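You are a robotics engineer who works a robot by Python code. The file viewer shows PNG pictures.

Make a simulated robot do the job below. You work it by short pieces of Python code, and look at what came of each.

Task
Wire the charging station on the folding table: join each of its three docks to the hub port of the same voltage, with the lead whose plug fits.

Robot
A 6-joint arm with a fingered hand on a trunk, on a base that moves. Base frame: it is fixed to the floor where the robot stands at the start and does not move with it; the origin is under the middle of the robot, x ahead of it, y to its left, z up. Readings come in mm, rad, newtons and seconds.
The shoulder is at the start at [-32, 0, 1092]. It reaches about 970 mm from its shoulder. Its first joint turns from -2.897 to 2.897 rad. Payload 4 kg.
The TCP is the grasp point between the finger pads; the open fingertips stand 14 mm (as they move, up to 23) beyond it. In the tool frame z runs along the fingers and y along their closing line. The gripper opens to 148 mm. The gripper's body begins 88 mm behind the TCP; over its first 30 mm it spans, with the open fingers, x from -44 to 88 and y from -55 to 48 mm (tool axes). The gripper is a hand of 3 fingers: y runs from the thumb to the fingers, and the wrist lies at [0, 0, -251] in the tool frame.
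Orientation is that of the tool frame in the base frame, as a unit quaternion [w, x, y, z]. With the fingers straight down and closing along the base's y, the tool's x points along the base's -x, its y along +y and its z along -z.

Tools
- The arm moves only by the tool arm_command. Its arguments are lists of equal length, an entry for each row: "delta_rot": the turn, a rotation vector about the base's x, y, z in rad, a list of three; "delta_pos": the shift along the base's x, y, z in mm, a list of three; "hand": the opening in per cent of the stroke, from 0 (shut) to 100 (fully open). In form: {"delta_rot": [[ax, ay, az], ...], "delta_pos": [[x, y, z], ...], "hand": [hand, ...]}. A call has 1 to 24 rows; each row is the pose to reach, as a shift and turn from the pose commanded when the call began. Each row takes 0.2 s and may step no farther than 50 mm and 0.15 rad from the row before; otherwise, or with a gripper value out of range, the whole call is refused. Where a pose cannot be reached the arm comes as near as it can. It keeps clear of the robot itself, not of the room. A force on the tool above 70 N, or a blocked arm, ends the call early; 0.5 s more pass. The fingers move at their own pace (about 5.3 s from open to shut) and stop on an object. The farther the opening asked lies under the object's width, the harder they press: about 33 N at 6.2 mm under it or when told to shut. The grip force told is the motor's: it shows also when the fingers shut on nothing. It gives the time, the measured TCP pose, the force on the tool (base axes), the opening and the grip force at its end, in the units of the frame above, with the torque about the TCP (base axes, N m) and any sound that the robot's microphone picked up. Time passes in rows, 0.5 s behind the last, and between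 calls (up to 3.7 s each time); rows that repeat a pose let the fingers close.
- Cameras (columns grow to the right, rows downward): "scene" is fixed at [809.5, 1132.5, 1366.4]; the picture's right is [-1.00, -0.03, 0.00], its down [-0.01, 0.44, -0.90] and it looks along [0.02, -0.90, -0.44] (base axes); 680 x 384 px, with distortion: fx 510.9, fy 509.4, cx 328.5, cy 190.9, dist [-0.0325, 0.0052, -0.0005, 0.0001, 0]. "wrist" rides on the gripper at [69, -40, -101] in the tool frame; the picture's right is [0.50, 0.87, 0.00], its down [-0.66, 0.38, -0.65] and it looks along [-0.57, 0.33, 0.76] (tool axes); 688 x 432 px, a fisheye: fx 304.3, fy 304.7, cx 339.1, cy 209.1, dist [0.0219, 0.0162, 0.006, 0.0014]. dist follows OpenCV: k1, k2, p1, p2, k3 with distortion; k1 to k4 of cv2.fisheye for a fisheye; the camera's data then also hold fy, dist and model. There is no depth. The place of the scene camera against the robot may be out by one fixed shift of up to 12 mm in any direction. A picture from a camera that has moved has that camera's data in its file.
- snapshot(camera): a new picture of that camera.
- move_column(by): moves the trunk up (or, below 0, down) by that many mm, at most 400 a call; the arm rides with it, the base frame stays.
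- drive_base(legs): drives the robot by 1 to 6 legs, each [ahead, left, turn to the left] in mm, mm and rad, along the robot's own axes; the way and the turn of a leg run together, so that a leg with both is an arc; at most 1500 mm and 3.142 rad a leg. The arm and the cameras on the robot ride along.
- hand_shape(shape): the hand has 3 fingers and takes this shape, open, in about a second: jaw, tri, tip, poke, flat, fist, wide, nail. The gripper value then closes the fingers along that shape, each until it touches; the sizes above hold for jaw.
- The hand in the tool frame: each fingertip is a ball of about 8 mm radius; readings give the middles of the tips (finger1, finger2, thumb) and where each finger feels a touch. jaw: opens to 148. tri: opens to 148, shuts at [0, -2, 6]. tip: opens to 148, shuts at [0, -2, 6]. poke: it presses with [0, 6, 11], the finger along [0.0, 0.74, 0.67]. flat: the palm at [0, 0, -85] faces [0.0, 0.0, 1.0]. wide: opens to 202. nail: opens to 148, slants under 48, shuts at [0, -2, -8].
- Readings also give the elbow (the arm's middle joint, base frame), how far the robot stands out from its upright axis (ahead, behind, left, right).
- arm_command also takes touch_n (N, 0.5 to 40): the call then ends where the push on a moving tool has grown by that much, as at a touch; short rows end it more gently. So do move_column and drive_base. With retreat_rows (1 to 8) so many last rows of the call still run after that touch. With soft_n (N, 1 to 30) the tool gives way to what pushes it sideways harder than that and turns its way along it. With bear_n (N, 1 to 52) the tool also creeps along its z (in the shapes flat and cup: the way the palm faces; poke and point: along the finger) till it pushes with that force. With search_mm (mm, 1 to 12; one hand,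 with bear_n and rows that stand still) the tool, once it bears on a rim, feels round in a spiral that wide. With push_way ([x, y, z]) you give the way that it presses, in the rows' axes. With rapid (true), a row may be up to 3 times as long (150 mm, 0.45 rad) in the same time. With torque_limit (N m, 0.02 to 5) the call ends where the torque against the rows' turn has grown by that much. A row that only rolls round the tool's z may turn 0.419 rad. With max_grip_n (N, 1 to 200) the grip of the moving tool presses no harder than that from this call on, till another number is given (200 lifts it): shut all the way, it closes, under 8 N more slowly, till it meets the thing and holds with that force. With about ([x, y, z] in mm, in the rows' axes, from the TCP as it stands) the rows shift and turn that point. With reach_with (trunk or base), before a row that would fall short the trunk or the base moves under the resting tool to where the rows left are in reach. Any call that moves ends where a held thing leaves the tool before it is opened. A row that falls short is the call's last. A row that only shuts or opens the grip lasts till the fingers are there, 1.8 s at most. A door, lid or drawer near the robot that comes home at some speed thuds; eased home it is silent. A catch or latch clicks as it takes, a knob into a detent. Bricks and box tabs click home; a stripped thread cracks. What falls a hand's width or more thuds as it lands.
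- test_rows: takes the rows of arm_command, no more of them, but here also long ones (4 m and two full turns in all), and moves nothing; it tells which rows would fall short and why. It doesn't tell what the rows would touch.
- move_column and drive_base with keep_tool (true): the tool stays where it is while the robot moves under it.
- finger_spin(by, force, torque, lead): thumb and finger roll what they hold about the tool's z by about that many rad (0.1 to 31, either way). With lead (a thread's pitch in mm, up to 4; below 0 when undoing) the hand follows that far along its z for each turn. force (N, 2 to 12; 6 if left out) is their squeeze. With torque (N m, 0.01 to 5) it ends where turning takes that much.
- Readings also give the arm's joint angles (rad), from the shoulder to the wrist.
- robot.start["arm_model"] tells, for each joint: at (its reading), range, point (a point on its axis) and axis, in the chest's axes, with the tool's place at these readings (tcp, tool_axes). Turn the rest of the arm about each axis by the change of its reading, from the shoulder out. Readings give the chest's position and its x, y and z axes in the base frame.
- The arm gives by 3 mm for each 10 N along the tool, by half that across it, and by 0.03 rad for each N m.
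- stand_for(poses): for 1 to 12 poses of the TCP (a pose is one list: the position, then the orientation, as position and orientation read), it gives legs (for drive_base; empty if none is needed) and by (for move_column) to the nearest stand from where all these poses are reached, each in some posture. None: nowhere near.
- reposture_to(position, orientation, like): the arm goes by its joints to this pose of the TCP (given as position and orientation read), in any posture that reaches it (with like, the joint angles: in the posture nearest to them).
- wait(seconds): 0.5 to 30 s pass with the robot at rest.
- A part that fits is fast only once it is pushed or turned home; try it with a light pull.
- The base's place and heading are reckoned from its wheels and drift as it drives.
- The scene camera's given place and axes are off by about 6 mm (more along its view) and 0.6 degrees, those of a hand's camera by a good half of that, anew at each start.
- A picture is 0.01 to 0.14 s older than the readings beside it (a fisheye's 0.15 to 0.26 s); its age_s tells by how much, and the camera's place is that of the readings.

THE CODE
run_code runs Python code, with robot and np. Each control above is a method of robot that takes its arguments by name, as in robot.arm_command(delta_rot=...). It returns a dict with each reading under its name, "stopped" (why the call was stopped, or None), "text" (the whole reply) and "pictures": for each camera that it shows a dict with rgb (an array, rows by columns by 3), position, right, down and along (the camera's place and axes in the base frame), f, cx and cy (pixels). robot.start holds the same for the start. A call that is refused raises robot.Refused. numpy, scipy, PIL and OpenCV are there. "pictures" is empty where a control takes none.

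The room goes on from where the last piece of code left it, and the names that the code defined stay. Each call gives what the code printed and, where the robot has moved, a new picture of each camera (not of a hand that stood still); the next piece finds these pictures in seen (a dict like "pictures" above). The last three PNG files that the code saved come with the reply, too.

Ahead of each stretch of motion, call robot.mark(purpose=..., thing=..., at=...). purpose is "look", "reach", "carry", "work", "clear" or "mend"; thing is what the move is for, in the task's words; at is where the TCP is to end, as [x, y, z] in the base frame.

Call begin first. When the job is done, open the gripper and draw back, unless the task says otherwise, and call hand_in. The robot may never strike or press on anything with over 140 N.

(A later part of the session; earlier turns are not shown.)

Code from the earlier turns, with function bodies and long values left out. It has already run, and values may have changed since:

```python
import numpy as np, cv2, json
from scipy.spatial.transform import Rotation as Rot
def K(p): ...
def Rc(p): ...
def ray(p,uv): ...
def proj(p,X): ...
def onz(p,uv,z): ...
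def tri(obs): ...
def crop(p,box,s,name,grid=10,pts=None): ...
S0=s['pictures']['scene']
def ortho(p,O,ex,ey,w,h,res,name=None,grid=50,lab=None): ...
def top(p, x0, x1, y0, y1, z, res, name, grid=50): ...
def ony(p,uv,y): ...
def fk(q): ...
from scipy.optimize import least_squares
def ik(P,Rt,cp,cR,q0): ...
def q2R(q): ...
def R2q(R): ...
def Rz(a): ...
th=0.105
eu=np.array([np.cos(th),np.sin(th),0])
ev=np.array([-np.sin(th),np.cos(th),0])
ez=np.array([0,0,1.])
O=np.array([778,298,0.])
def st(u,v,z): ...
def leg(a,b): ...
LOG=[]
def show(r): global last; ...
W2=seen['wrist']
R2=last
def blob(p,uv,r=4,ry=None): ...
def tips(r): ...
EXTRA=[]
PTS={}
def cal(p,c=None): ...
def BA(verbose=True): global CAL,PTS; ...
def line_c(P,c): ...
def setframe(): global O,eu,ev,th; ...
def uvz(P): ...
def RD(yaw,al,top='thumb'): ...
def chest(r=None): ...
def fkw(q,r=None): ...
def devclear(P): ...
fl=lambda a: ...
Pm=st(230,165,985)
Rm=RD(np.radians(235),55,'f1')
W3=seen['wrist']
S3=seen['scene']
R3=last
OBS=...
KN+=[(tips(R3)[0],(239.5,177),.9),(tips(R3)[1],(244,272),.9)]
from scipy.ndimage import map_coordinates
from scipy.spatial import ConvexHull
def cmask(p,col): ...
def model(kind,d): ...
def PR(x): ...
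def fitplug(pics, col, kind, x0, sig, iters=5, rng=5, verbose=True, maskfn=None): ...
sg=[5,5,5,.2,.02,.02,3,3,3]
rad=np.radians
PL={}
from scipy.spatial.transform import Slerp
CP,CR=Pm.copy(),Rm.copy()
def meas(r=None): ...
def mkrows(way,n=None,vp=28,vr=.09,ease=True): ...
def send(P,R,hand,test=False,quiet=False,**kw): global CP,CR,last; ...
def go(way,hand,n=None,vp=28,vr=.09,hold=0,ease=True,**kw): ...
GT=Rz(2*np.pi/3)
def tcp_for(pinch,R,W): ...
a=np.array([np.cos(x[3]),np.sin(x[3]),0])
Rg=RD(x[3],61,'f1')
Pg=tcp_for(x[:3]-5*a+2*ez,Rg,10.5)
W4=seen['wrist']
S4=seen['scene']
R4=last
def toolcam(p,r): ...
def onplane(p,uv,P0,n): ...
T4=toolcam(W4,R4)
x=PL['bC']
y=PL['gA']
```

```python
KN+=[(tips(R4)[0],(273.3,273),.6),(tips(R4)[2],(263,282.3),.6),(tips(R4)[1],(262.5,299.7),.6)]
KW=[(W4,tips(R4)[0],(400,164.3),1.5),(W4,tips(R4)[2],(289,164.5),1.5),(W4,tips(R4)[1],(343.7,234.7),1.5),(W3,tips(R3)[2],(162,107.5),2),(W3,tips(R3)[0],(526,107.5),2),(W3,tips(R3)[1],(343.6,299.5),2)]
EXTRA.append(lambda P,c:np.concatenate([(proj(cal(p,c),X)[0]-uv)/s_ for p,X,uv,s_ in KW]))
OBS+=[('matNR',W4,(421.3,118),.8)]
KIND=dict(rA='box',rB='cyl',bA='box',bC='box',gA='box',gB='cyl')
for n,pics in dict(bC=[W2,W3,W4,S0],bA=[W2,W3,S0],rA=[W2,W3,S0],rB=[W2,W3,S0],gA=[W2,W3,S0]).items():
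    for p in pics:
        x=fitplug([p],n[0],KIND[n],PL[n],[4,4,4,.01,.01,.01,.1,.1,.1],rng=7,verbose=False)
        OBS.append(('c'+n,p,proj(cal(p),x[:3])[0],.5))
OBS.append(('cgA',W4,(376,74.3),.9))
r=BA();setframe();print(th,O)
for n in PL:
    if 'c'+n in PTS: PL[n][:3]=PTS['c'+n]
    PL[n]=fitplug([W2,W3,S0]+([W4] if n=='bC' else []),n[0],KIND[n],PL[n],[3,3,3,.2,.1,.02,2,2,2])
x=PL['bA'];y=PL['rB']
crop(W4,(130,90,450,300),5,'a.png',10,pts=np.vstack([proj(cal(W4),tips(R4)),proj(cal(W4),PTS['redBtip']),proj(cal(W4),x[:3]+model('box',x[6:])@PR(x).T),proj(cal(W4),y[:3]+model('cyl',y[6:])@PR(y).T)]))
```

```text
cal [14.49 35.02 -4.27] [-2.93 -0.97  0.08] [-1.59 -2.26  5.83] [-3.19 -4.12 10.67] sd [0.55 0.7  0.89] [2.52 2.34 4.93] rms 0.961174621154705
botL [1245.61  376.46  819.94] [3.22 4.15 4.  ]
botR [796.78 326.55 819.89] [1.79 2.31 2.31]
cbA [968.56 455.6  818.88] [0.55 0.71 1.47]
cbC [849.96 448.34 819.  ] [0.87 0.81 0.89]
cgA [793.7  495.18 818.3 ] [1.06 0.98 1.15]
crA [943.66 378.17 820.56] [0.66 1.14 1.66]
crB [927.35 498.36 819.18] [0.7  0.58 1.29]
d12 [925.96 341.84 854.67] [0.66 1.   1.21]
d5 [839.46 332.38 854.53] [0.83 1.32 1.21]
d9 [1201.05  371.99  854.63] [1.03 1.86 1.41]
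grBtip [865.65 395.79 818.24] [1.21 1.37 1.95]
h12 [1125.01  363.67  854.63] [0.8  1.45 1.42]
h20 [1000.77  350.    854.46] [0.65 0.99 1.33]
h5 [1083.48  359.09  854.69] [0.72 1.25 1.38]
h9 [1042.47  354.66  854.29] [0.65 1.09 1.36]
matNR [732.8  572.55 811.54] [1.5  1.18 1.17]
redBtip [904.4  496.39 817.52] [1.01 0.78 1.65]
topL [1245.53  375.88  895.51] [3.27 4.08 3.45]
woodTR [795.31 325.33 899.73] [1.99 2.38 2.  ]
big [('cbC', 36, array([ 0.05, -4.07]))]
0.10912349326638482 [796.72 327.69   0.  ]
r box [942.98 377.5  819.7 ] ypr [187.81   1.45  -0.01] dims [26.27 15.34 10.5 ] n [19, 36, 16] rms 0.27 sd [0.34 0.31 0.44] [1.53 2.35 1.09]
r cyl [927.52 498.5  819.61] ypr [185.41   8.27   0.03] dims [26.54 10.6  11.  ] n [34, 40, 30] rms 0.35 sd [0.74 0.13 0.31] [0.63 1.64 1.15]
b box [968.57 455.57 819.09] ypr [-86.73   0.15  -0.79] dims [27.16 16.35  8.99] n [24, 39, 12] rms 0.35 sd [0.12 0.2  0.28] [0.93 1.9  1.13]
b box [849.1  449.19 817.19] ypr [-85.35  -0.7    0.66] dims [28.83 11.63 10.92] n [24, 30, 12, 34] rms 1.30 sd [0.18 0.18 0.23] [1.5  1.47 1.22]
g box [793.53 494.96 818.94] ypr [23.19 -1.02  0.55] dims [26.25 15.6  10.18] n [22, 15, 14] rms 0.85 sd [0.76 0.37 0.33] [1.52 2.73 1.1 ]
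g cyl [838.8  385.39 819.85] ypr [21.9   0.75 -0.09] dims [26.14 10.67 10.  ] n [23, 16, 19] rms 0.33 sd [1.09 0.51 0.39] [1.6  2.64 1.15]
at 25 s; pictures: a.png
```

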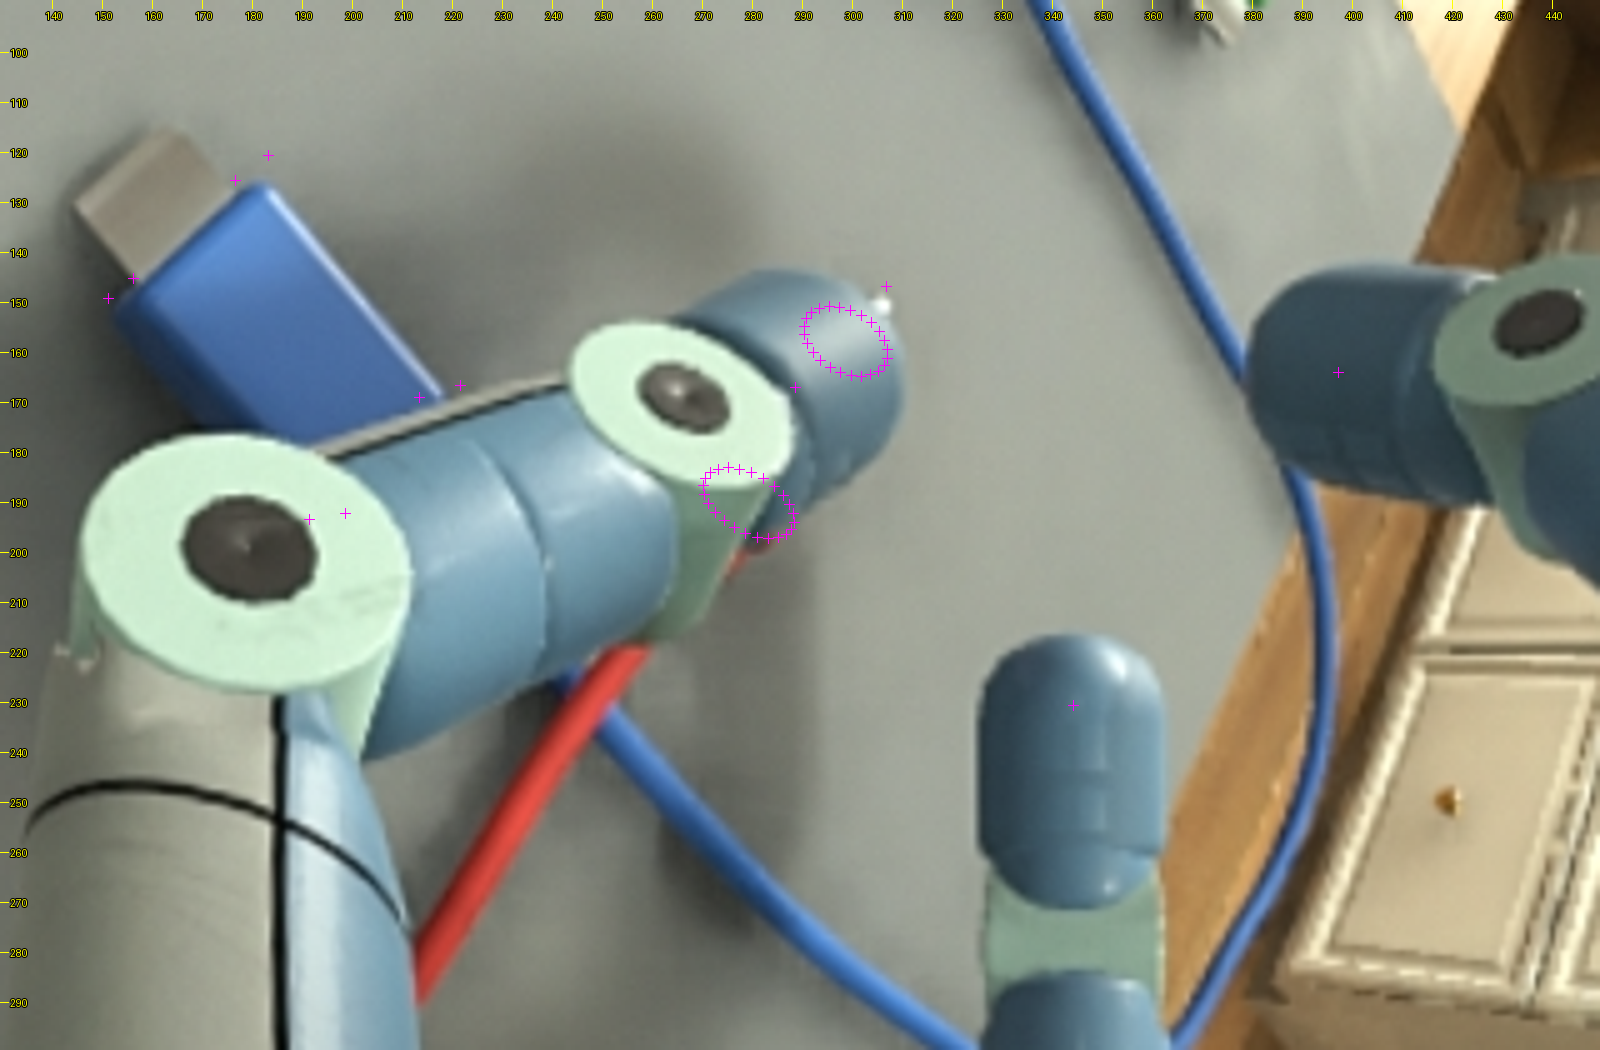

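```python
def snap(c):
    r=robot.snapshot(camera=c);return r['pictures'][c]
r=robot.snapshot(camera='wrist');print(r['text'],r.keys())
Wn=r['pictures']['wrist'];Wm=snap('wrist')
g=lambda p:p['rgb'].astype(np.float32).mean(2)[0:128,270:430]
for p in (W4,Wn,Wm): print(p['position'],p['along']*1000,p['right']*1000,p['age_s'],cv2.phaseCorrelate(g(W4),g(p)))
for p,r_ in((W2,R2),(W3,R3),(W4,R4)):
    P,R=meas(r_);print(R.T@(p['position']-P),R.T@p['along']*1000,R.T@p['right']*1000)
```

```text
taken dict_keys(['stopped', 'text', 'taken', 'pictures'])
[1024.7  439.4  954.2] [-557.8  513.4 -652.1] [-468.9  453.4  758. ] 0.186 ((0.0, 0.0), 1.0)
[1024.7  439.4  954.2] [-557.8  513.4 -652.1] [-468.9  453.4  758. ] 0.186 ((0.0361279929020526, 0.007562264858030687), 0.9910642639733851)
[1024.7  439.4  954.2] [-557.8  513.4 -652.1] [-468.9  453.4  758. ] 0.186 ((-0.0026686706762859558, -0.010993186377746156), 0.9925164215266704)
[  69.46  -41.05 -100.7 ] [-567.42  326.53  756.  ] [497.99 867.26  -0.9 ]
[  70.02  -41.24 -101.51] [-566.67  325.59  756.96] [499.42 866.27   1.32]
[  69.26  -39.47 -101.17] [-566.6   324.93  757.19] [498.48 866.9    1.04]
at 25 s; pictures: none, as the robot has not moved
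```

```python
x=PL['rB'].copy();x[:2]+=1.2;a=np.array([np.cos(x[3]),np.sin(x[3]),0]);Rg=RD(x[3],53,'f1')
pin=x[:3]-5*a;pin[2]=822
Pg=tcp_for(pin,Rg,10.5);print(Pg)
go([(Pg+11*ez,Rg)],25,n=5)
W5=last['pictures']['wrist'];S5=last['pictures']['scene'];R5=last
y=PL['rB'];x=PL['bA']
crop(W5,(230,90,450,300),6,'a.png',10,pts=np.vstack([proj(cal(W5),tips(R5)),proj(cal(W5),PTS['redBtip']),proj(cal(W5),y[:3]+model('cyl',y[6:])@PR(y).T)]))
crop(S5,(190,230,320,340),10,'b.png',10,pts=proj(cal(S5),tips(R5)))
print(tips(R5))
```

```text
[934.04 500.21 831.84]
time: 25.9
position: [933.9, 500.7, 843.4]
wrist_force: [0.1, 0.1, -0.1]
torque: [0.03, 0.0, -0.01]
grip_width: 23.5
gripper_force: 0.0
fingertips: [[16.8, 10.3, 6.0], [-16.0, 9.7, 6.3], [0.0, -19.5, 5.9]]
joint angles: [-0.073, 0.717, 0.0, 1.906, 1.906, -1.016, 0.621]
joints allow a turn about the tool's z of: [2.269, -3.491]
robot x, y, heading: [1046.1, 952.1, -1.456]
err [-0.14  0.49  0.56] [0.01 0.12 0.11] F(uvz) [ 0.11  0.09 -0.1 ]
Traceback (most recent call last):
  File "code23", line 6, in <module>
    W5=last['pictures']['wrist'];S5=last['pictures']['scene'];R5=last
       ~~~~~~~~~~~~~~~~^^^^^^^^^
KeyError: 'wrist'
at 26 s; pictures: scene, wrist
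```

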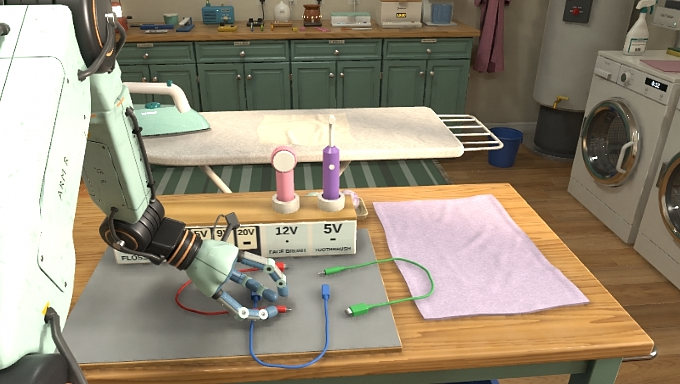

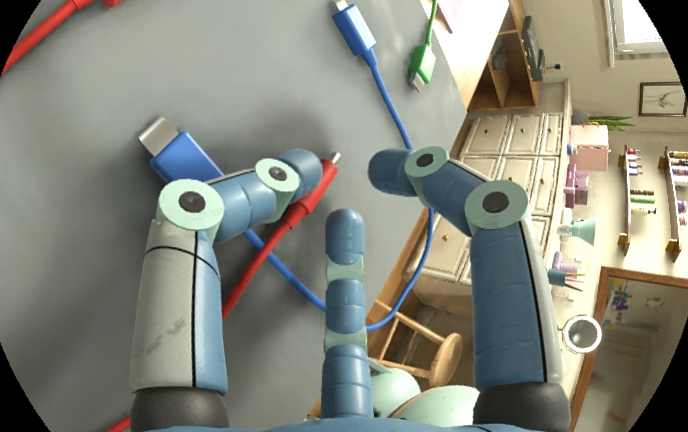

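```python
W5=seen['wrist'];S5=seen['scene'];R5=last
y=PL['rB'];x=PL['bA']
def verts(x,kind): return x[:3]+model(kind,x[6:])@PR(x).T
crop(W5,(230,90,450,300),6,'a.png',10,pts=np.vstack([proj(cal(W5),tips(R5)),proj(cal(W5),PTS['redBtip']),proj(cal(W5),verts(y,'cyl'))]))
crop(S5,(190,230,320,340),10,'b.png',10,pts=proj(cal(S5),tips(R5)))
print(tips(R5))
print(tri([(cal(W5),(338,154)),(cal(W2),(290.3,73)),(cal(S5),(291,309))]))
```

```text
[[917.31 499.61 855.56]
 [932.69 517.06 832.42]
 [936.65 484.   832.05]]
(array([905.19, 497.48, 817.68]), [1.8, 1.2, 0.6])
at 26 s; pictures: a.png, b.png
```

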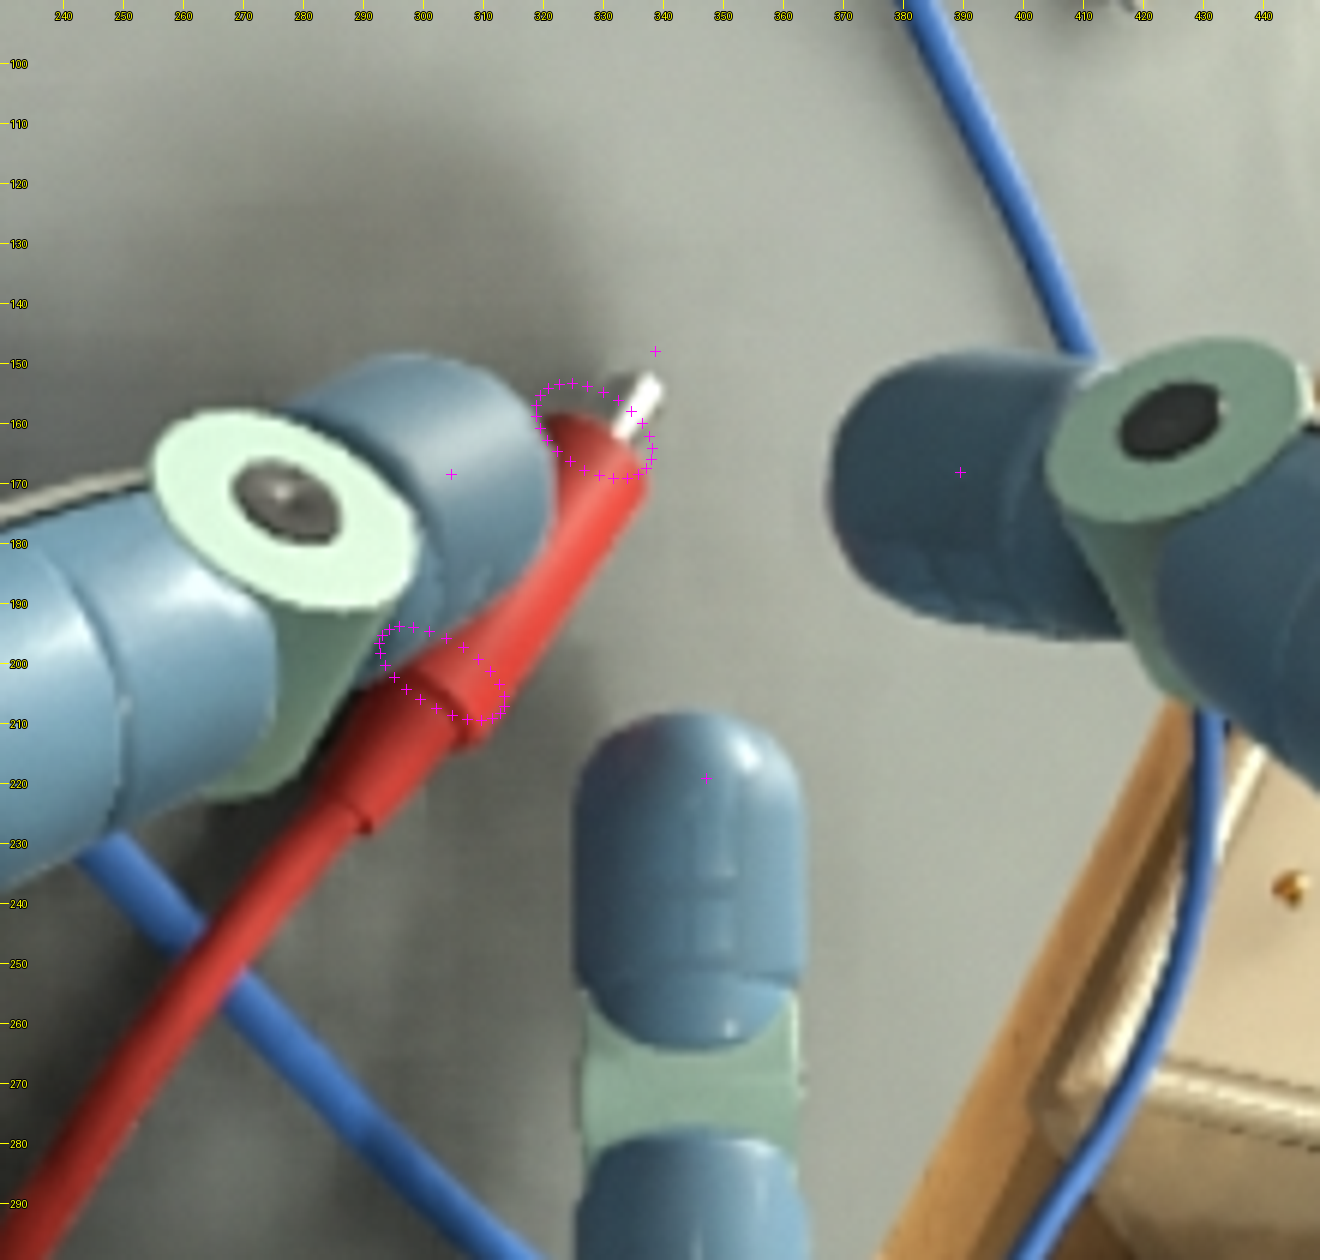

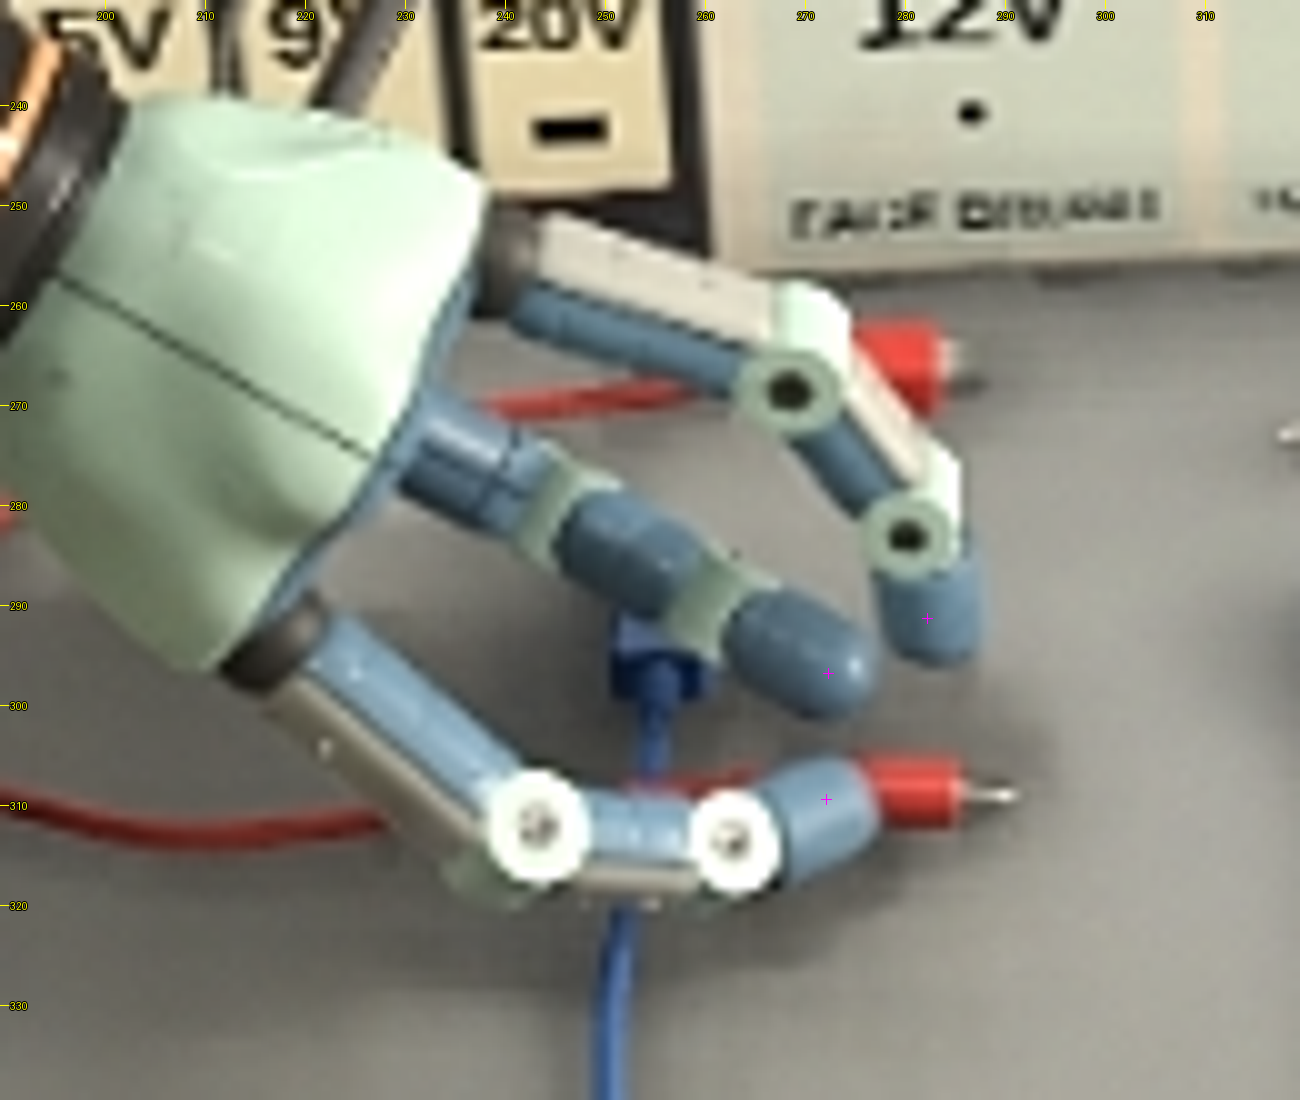

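```python
go([(Pg+np.array([-.5,-.3,-3]),Rg)],25,n=6,touch_n=2.5)
print(tips(last))
```

```text
time: 27.6
position: [934.0, 500.8, 834.1]
wrist_force: [0.4, -0.4, 1.4]
torque: [0.01, -0.03, 0.01]
grip_width: 24.5
gripper_force: 0.1
fingertips: [[18.3, 10.0, 5.6], [-16.0, 9.7, 6.3], [0.0, -19.5, 5.9]]
touch: [-, -, [-3.9, -39.6, -12.2]]
joint angles: [-0.073, 0.738, 0.0, 1.897, 1.897, -1.011, 0.635]
joints allow a turn about the tool's z of: [2.269, -3.491]
robot x, y, heading: [1046.1, 952.1, -1.456]
stopped in row 6: the force on the tool changed by as much as was asked; the commanded pose now lies on the row's line, as far along as the tool got
err [0.46 0.89 5.26] [-0.    0.03  0.  ] F(uvz) [ 0.35 -0.44  1.4 ]
[[917.11 498.71 847.39]
 [932.83 517.16 823.11]
 [936.74 484.1  822.76]]
at 28 s; pictures: scene, wrist
```

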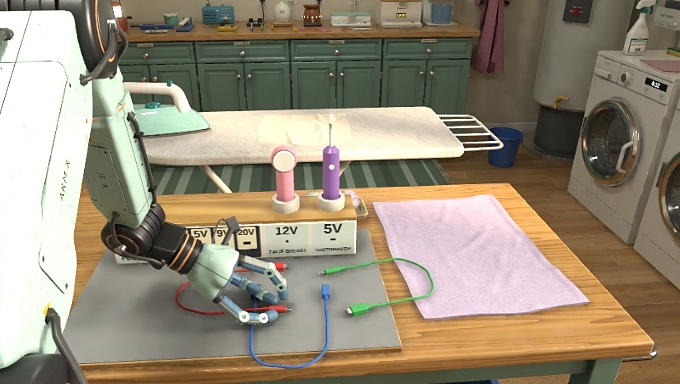

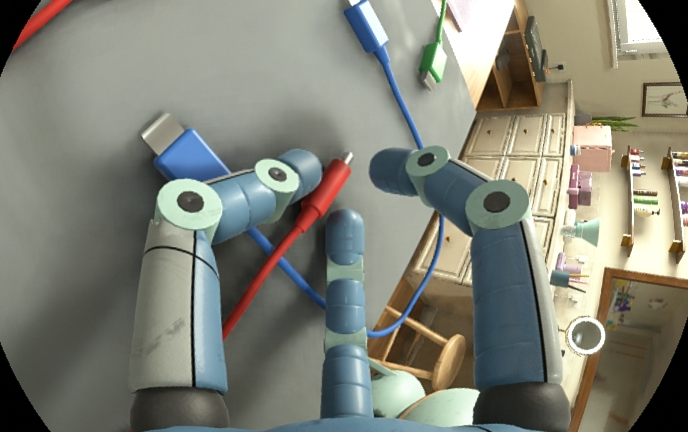

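```python
W6=seen['wrist'];S6=seen['scene'];R6=last
P,R=meas();print(P+R@np.array([-3.9,-39.6,-12.2]), last['touch'])
crop(W6,(130,100,400,300),6,'a.png',10,pts=np.vstack([proj(cal(W6),tips(R6)),proj(cal(W6),verts(PL['bA'],'box')),proj(cal(W6),verts(PL['rB'],'cyl'))]))
crop(S6,(210,250,320,340),12,'b.png',10,pts=proj(cal(S6),tips(R6)))
```

```text
[960.63 470.83 822.92] [None, None, [-3.9, -39.6, -12.2]]
at 28 s; pictures: a.png, b.png
```

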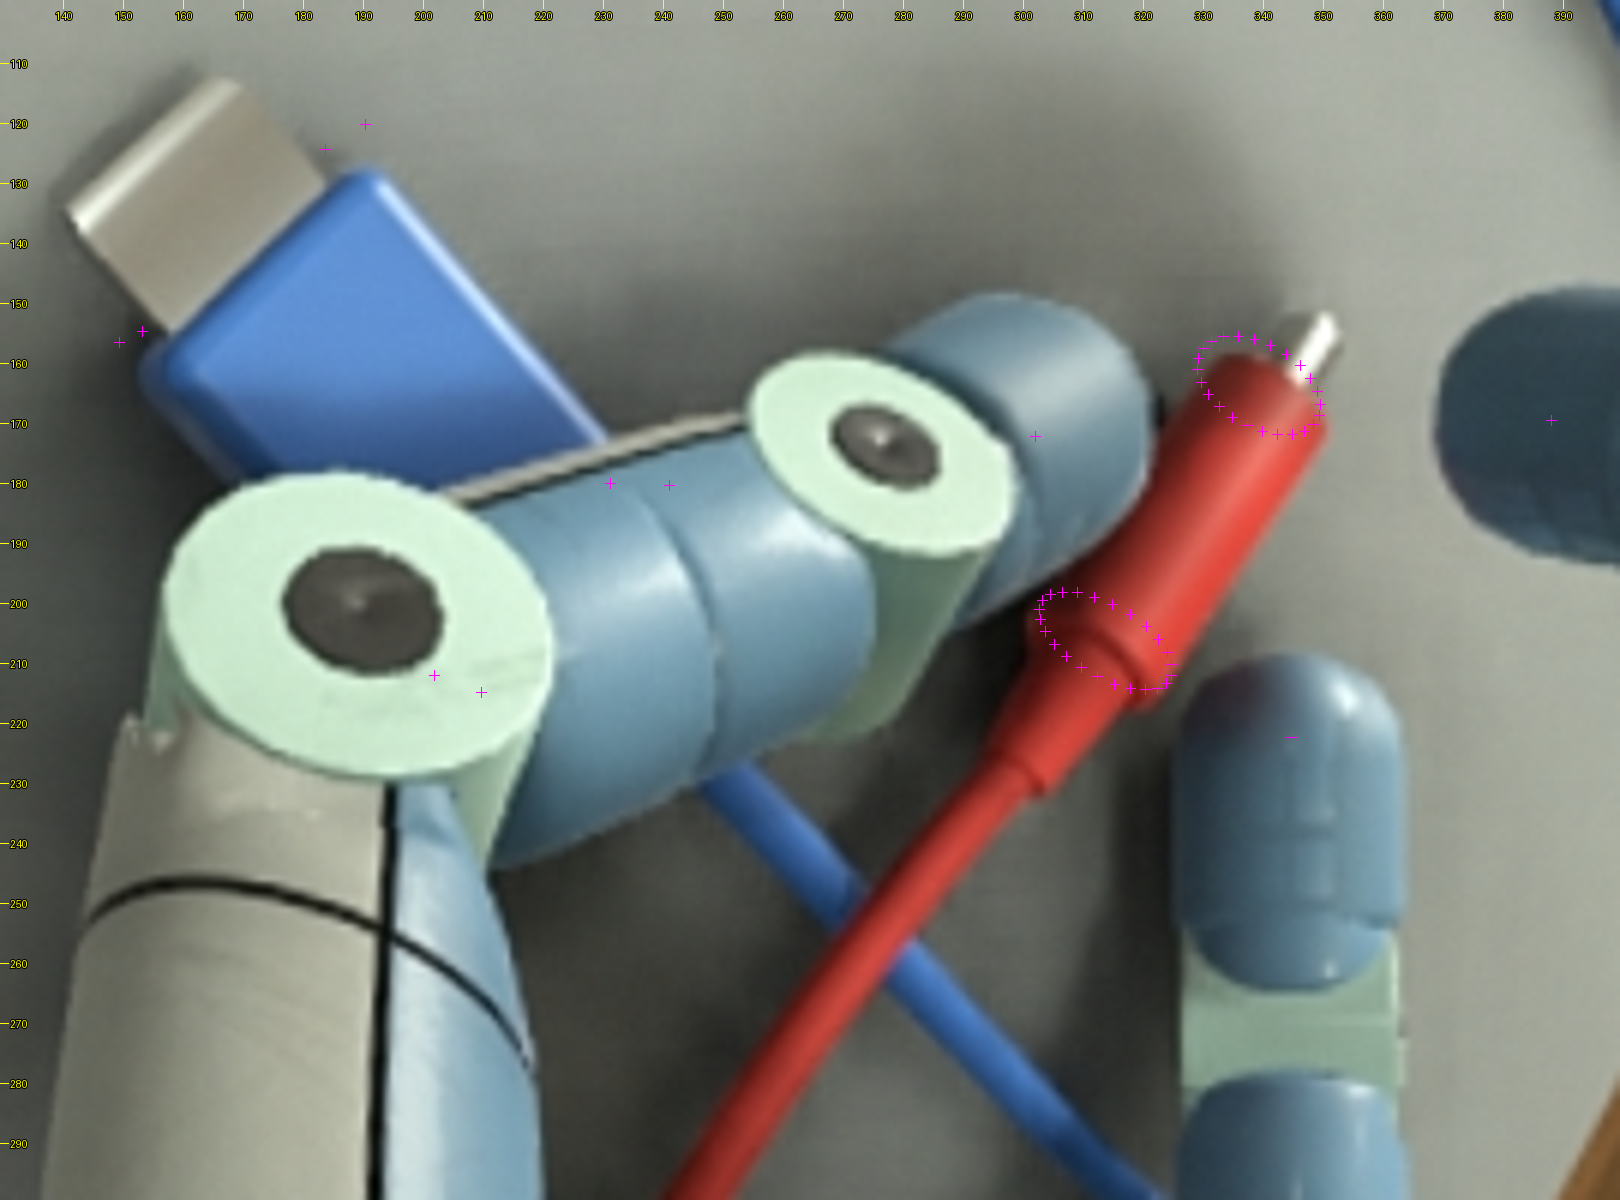

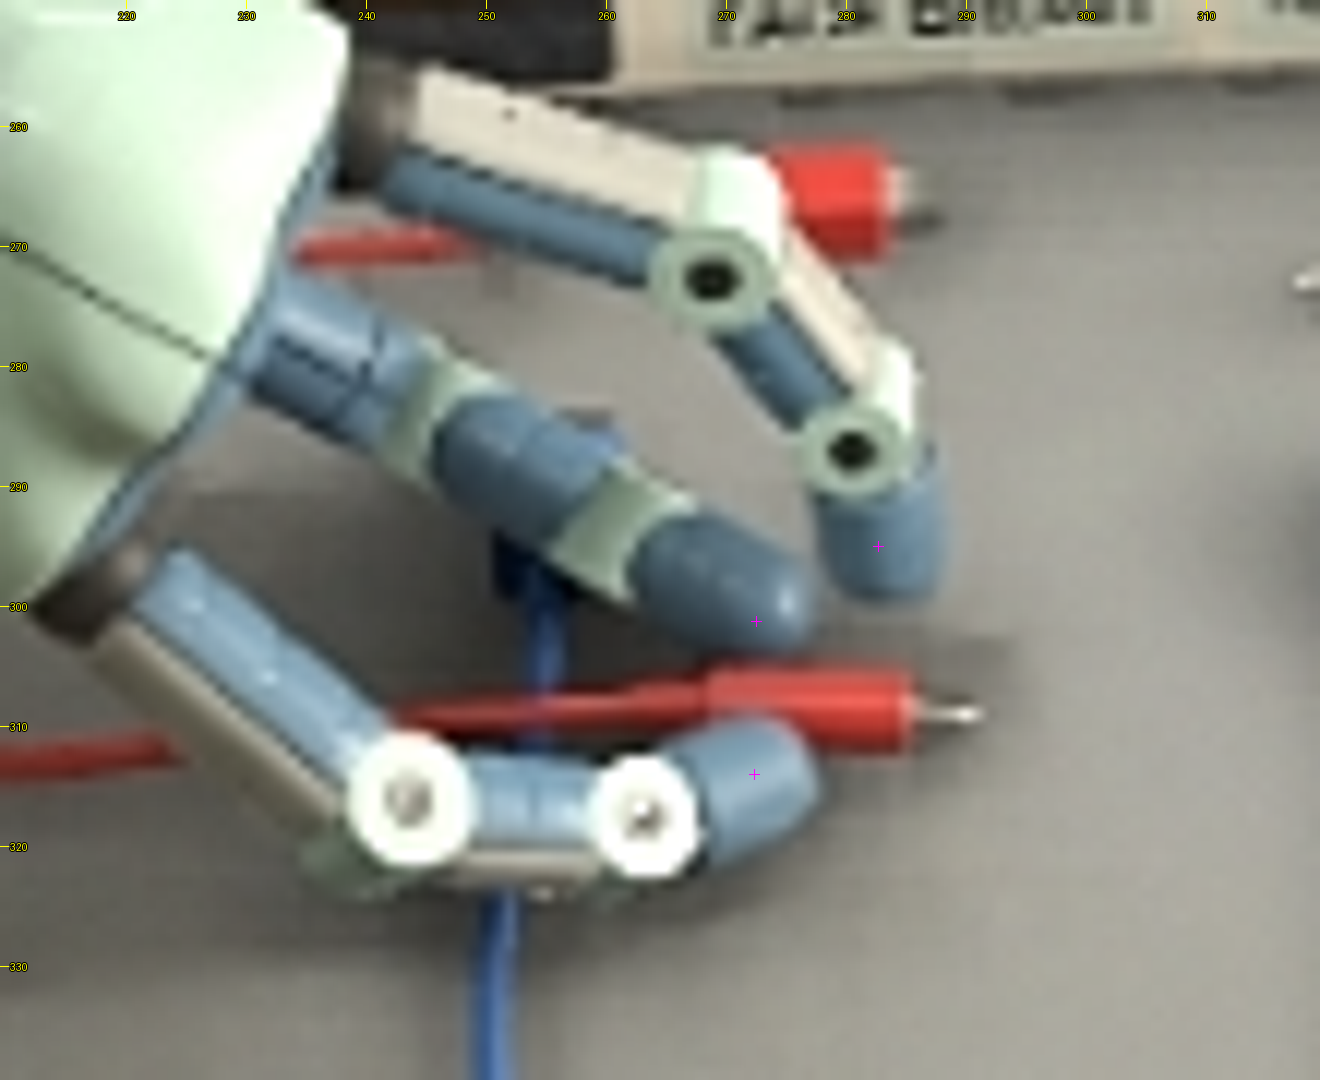

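```python
P0=np.array([933.7,500.0,833.6]);CP=P0.copy();CR=Rg.copy()
d=np.array([[-.5,0,-1.0],[-.8,0,-2.1],[-.8,0,-3.],[-.8,0,-3.2],[-.8,0,-3.2],[-.8,0,-3.2],[-.8,0,-3.2]])
send(P0+d,np.array([Rg]*7),[21.5,18,14.5,7,7,7,7],max_grip_n=22)
print(tips(last))
def pics():
    global W,S
    W=snap('wrist');S=snap('scene');W['r']=last;S['r']=last;return W,S
pics();crop(W,(260,110,430,270),8,'a.png',10,pts=proj(cal(W),tips(last)))
crop(S,(210,250,320,340),12,'b.png',10)
```

```text
time: 30.2
position: [933.9, 498.5, 830.8]
wrist_force: [0.9, -0.9, 4.5]
mean force: [0.39, -1.0, 3.82]
torque: [-0.05, -0.02, 0.02]
grip_width: 8.6
gripper_force: 10.6
fingertips: [[8.2, 0.7, 3.7], [-2.1, 4.3, 2.4], [-0.7, -8.3, 3.1]]
joint angles: [-0.073, 0.745, 0.0, 1.894, 1.894, -1.011, 0.641]
joints allow a turn about the tool's z of: [2.269, -3.665]
robot x, y, heading: [1046.1, 952.1, -1.456]
err [ 1.  -1.5  0.4] [0.01 0.12 0.11] F(uvz) [ 0.8  -0.99  4.5 ]
[[926.84 494.31 834.54]
 [931.33 503.05 829.63]
 [934.93 491.73 825.13]]
at 30 s; pictures: scene, wrist, a.png, b.png
```

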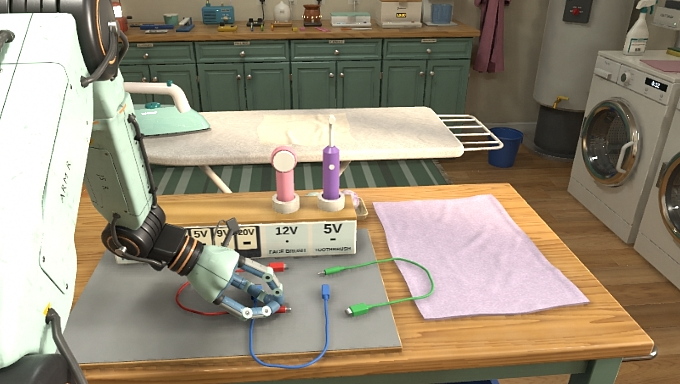

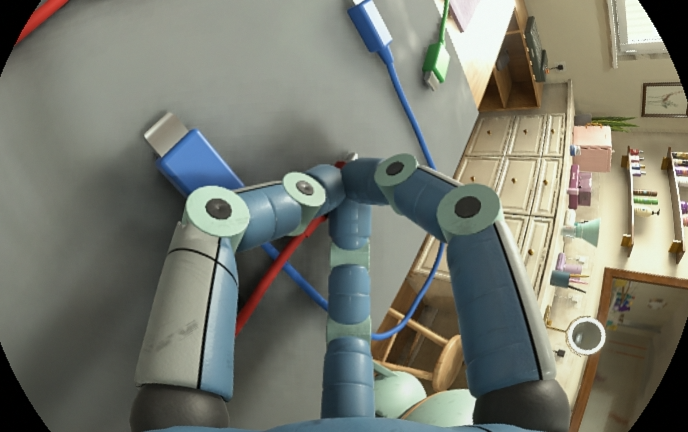

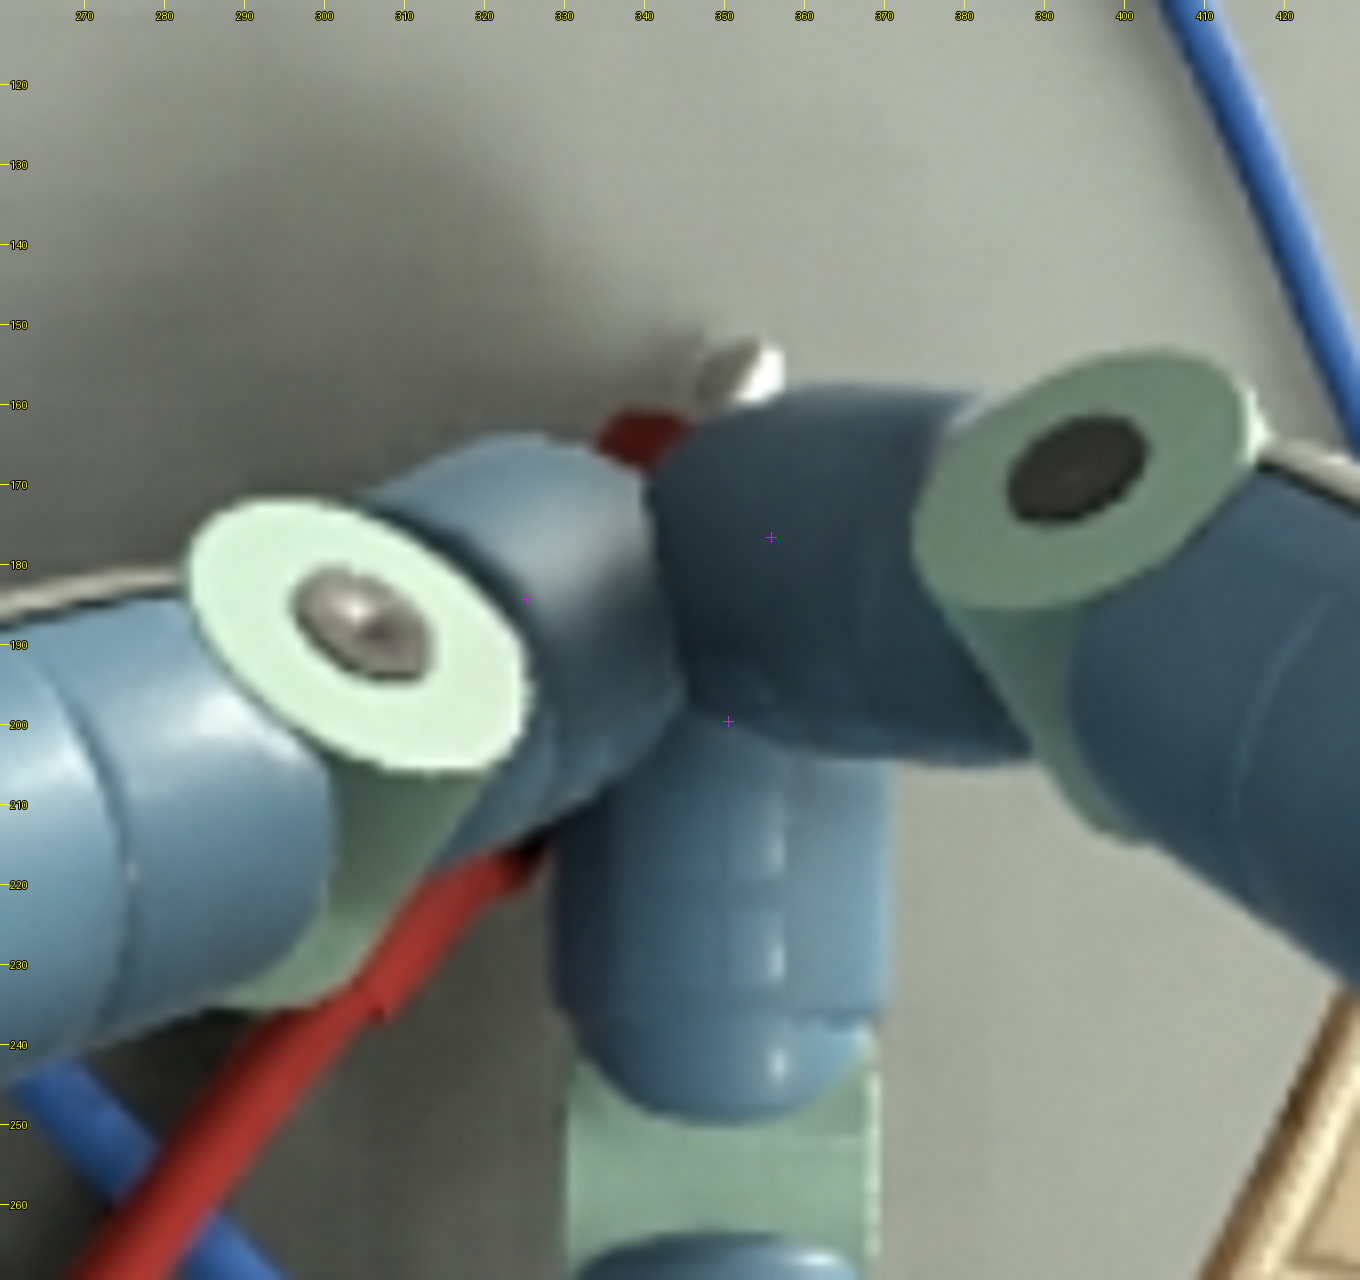

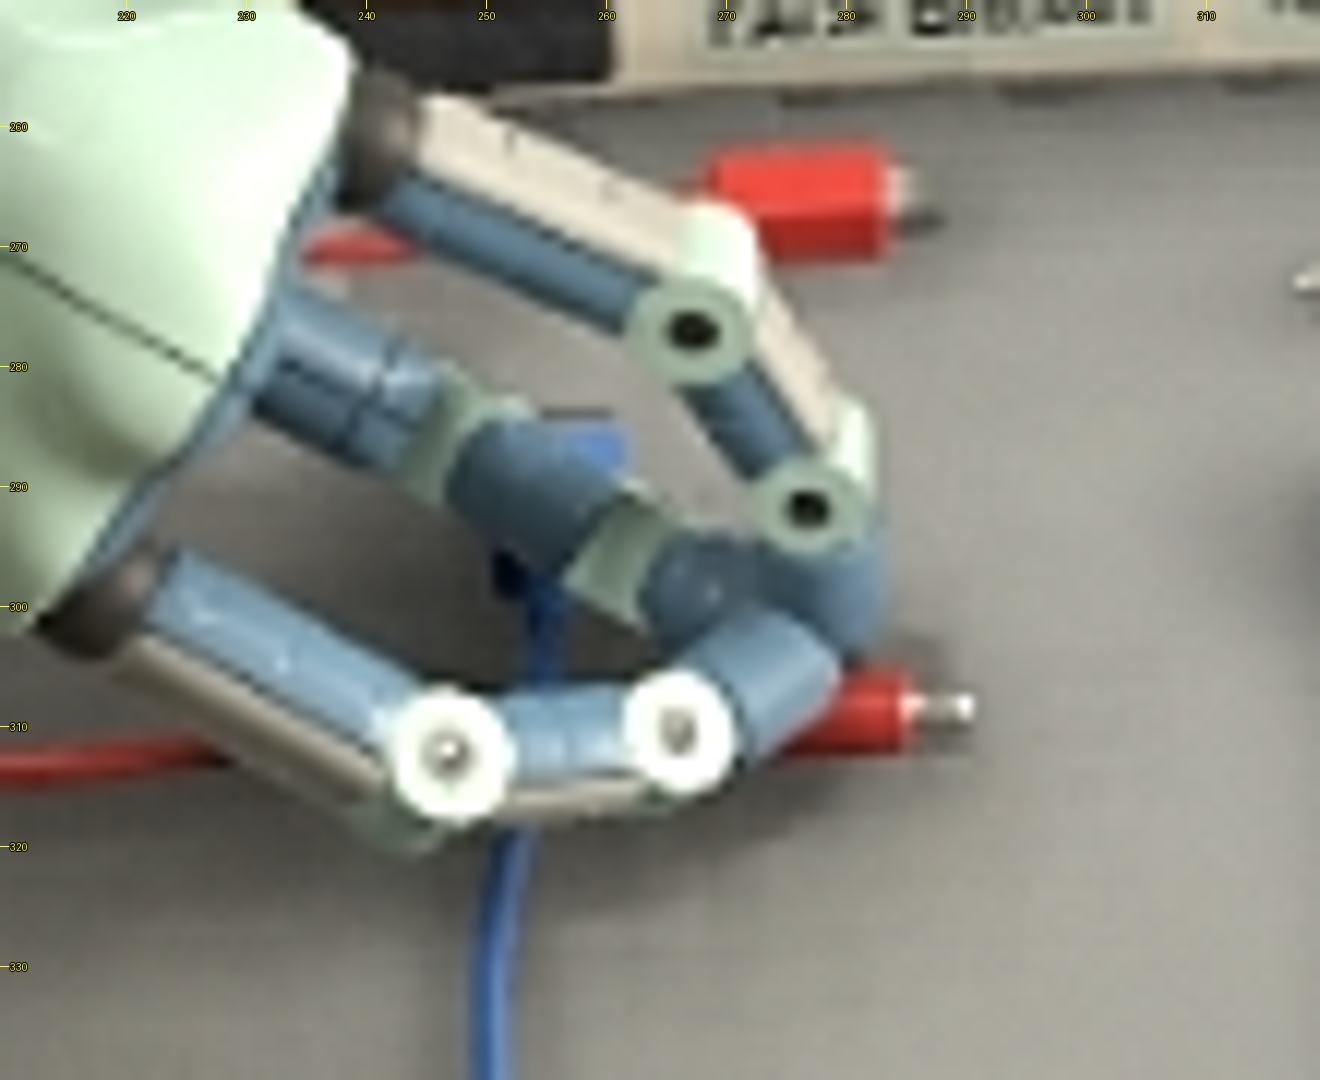

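```python
robot.mark(purpose='mend',thing='red lead, round plug',at=[931.,503.,831.])
P1=np.array([931.5,502.5,834.])
P=np.array([CP+[0,0,1.5],CP+[0,.5,3],P1,P1-[0,0,1.5],P1-[0,0,3],P1-[0,0,4.5],P1-[0,0,6],P1-[0,0,7.5]])
send(P[:3],np.array([Rg]*3),24)
send(P[3:],np.array([Rg]*5),24,touch_n=3)
print(tips(last))
if last.get('touch'): P,R=meas();print([None if t is None else P+R@t for t in last['touch']])
pics();crop(W,(260,110,430,270),8,'a.png',10,pts=proj(cal(W),tips(last)))
crop(S,(210,250,320,340),12,'b.png',10)
```

```text
time: 31.6
position: [932.7, 501.3, 834.4]
wrist_force: [0.2, -0.3, -0.5]
torque: [-0.01, -0.01, 0.0]
grip_width: 23.9
gripper_force: 0.0
fingertips: [[16.7, 9.8, 5.6], [-17.9, 10.1, 5.6], [0.5, -20.3, 5.4]]
joint angles: [-0.07, 0.733, 0.0, 1.906, 1.892, -1.009, 0.641]
joints allow a turn about the tool's z of: [2.269, -3.665]
robot x, y, heading: [1046.1, 952.1, -1.456]
err [ 1.2 -1.2  0.4] [0.01 0.12 0.11] F(uvz) [ 0.17 -0.32 -0.5 ]
time: 32.9
position: [931.4, 502.6, 833.8]
wrist_force: [0.4, 0.3, 1.3]
torque: [-0.02, -0.04, 0.02]
grip_width: 23.5
gripper_force: 0.0
fingertips: [[16.7, 9.8, 5.6], [-17.0, 9.9, 6.9], [0.5, -20.3, 5.4]]
touch: [-, -, [-4.8, -21.0, 15.7]]
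joint angles: [-0.07, 0.738, 0.0, 1.906, 1.89, -1.007, 0.646]
joints allow a turn about the tool's z of: [2.269, -3.665]
robot x, y, heading: [1046.1, 952.1, -1.456]
stopped in row 4: the force on the tool changed by as much as was asked; the commanded pose now lies on the row's line, as far along as the tool got
err [-0.1  0.1  7.3] [-0.1  -0.05  0.3 ] F(uvz) [0.43 0.25 1.3 ]
[[915.33 501.15 845.88]
 [930.08 519.6  821.81]
 [934.71 484.99 822.82]]
[None, None, array([929.29, 486.48, 812.67])]
at 33 s; pictures: scene, wrist, a.png, b.png
```

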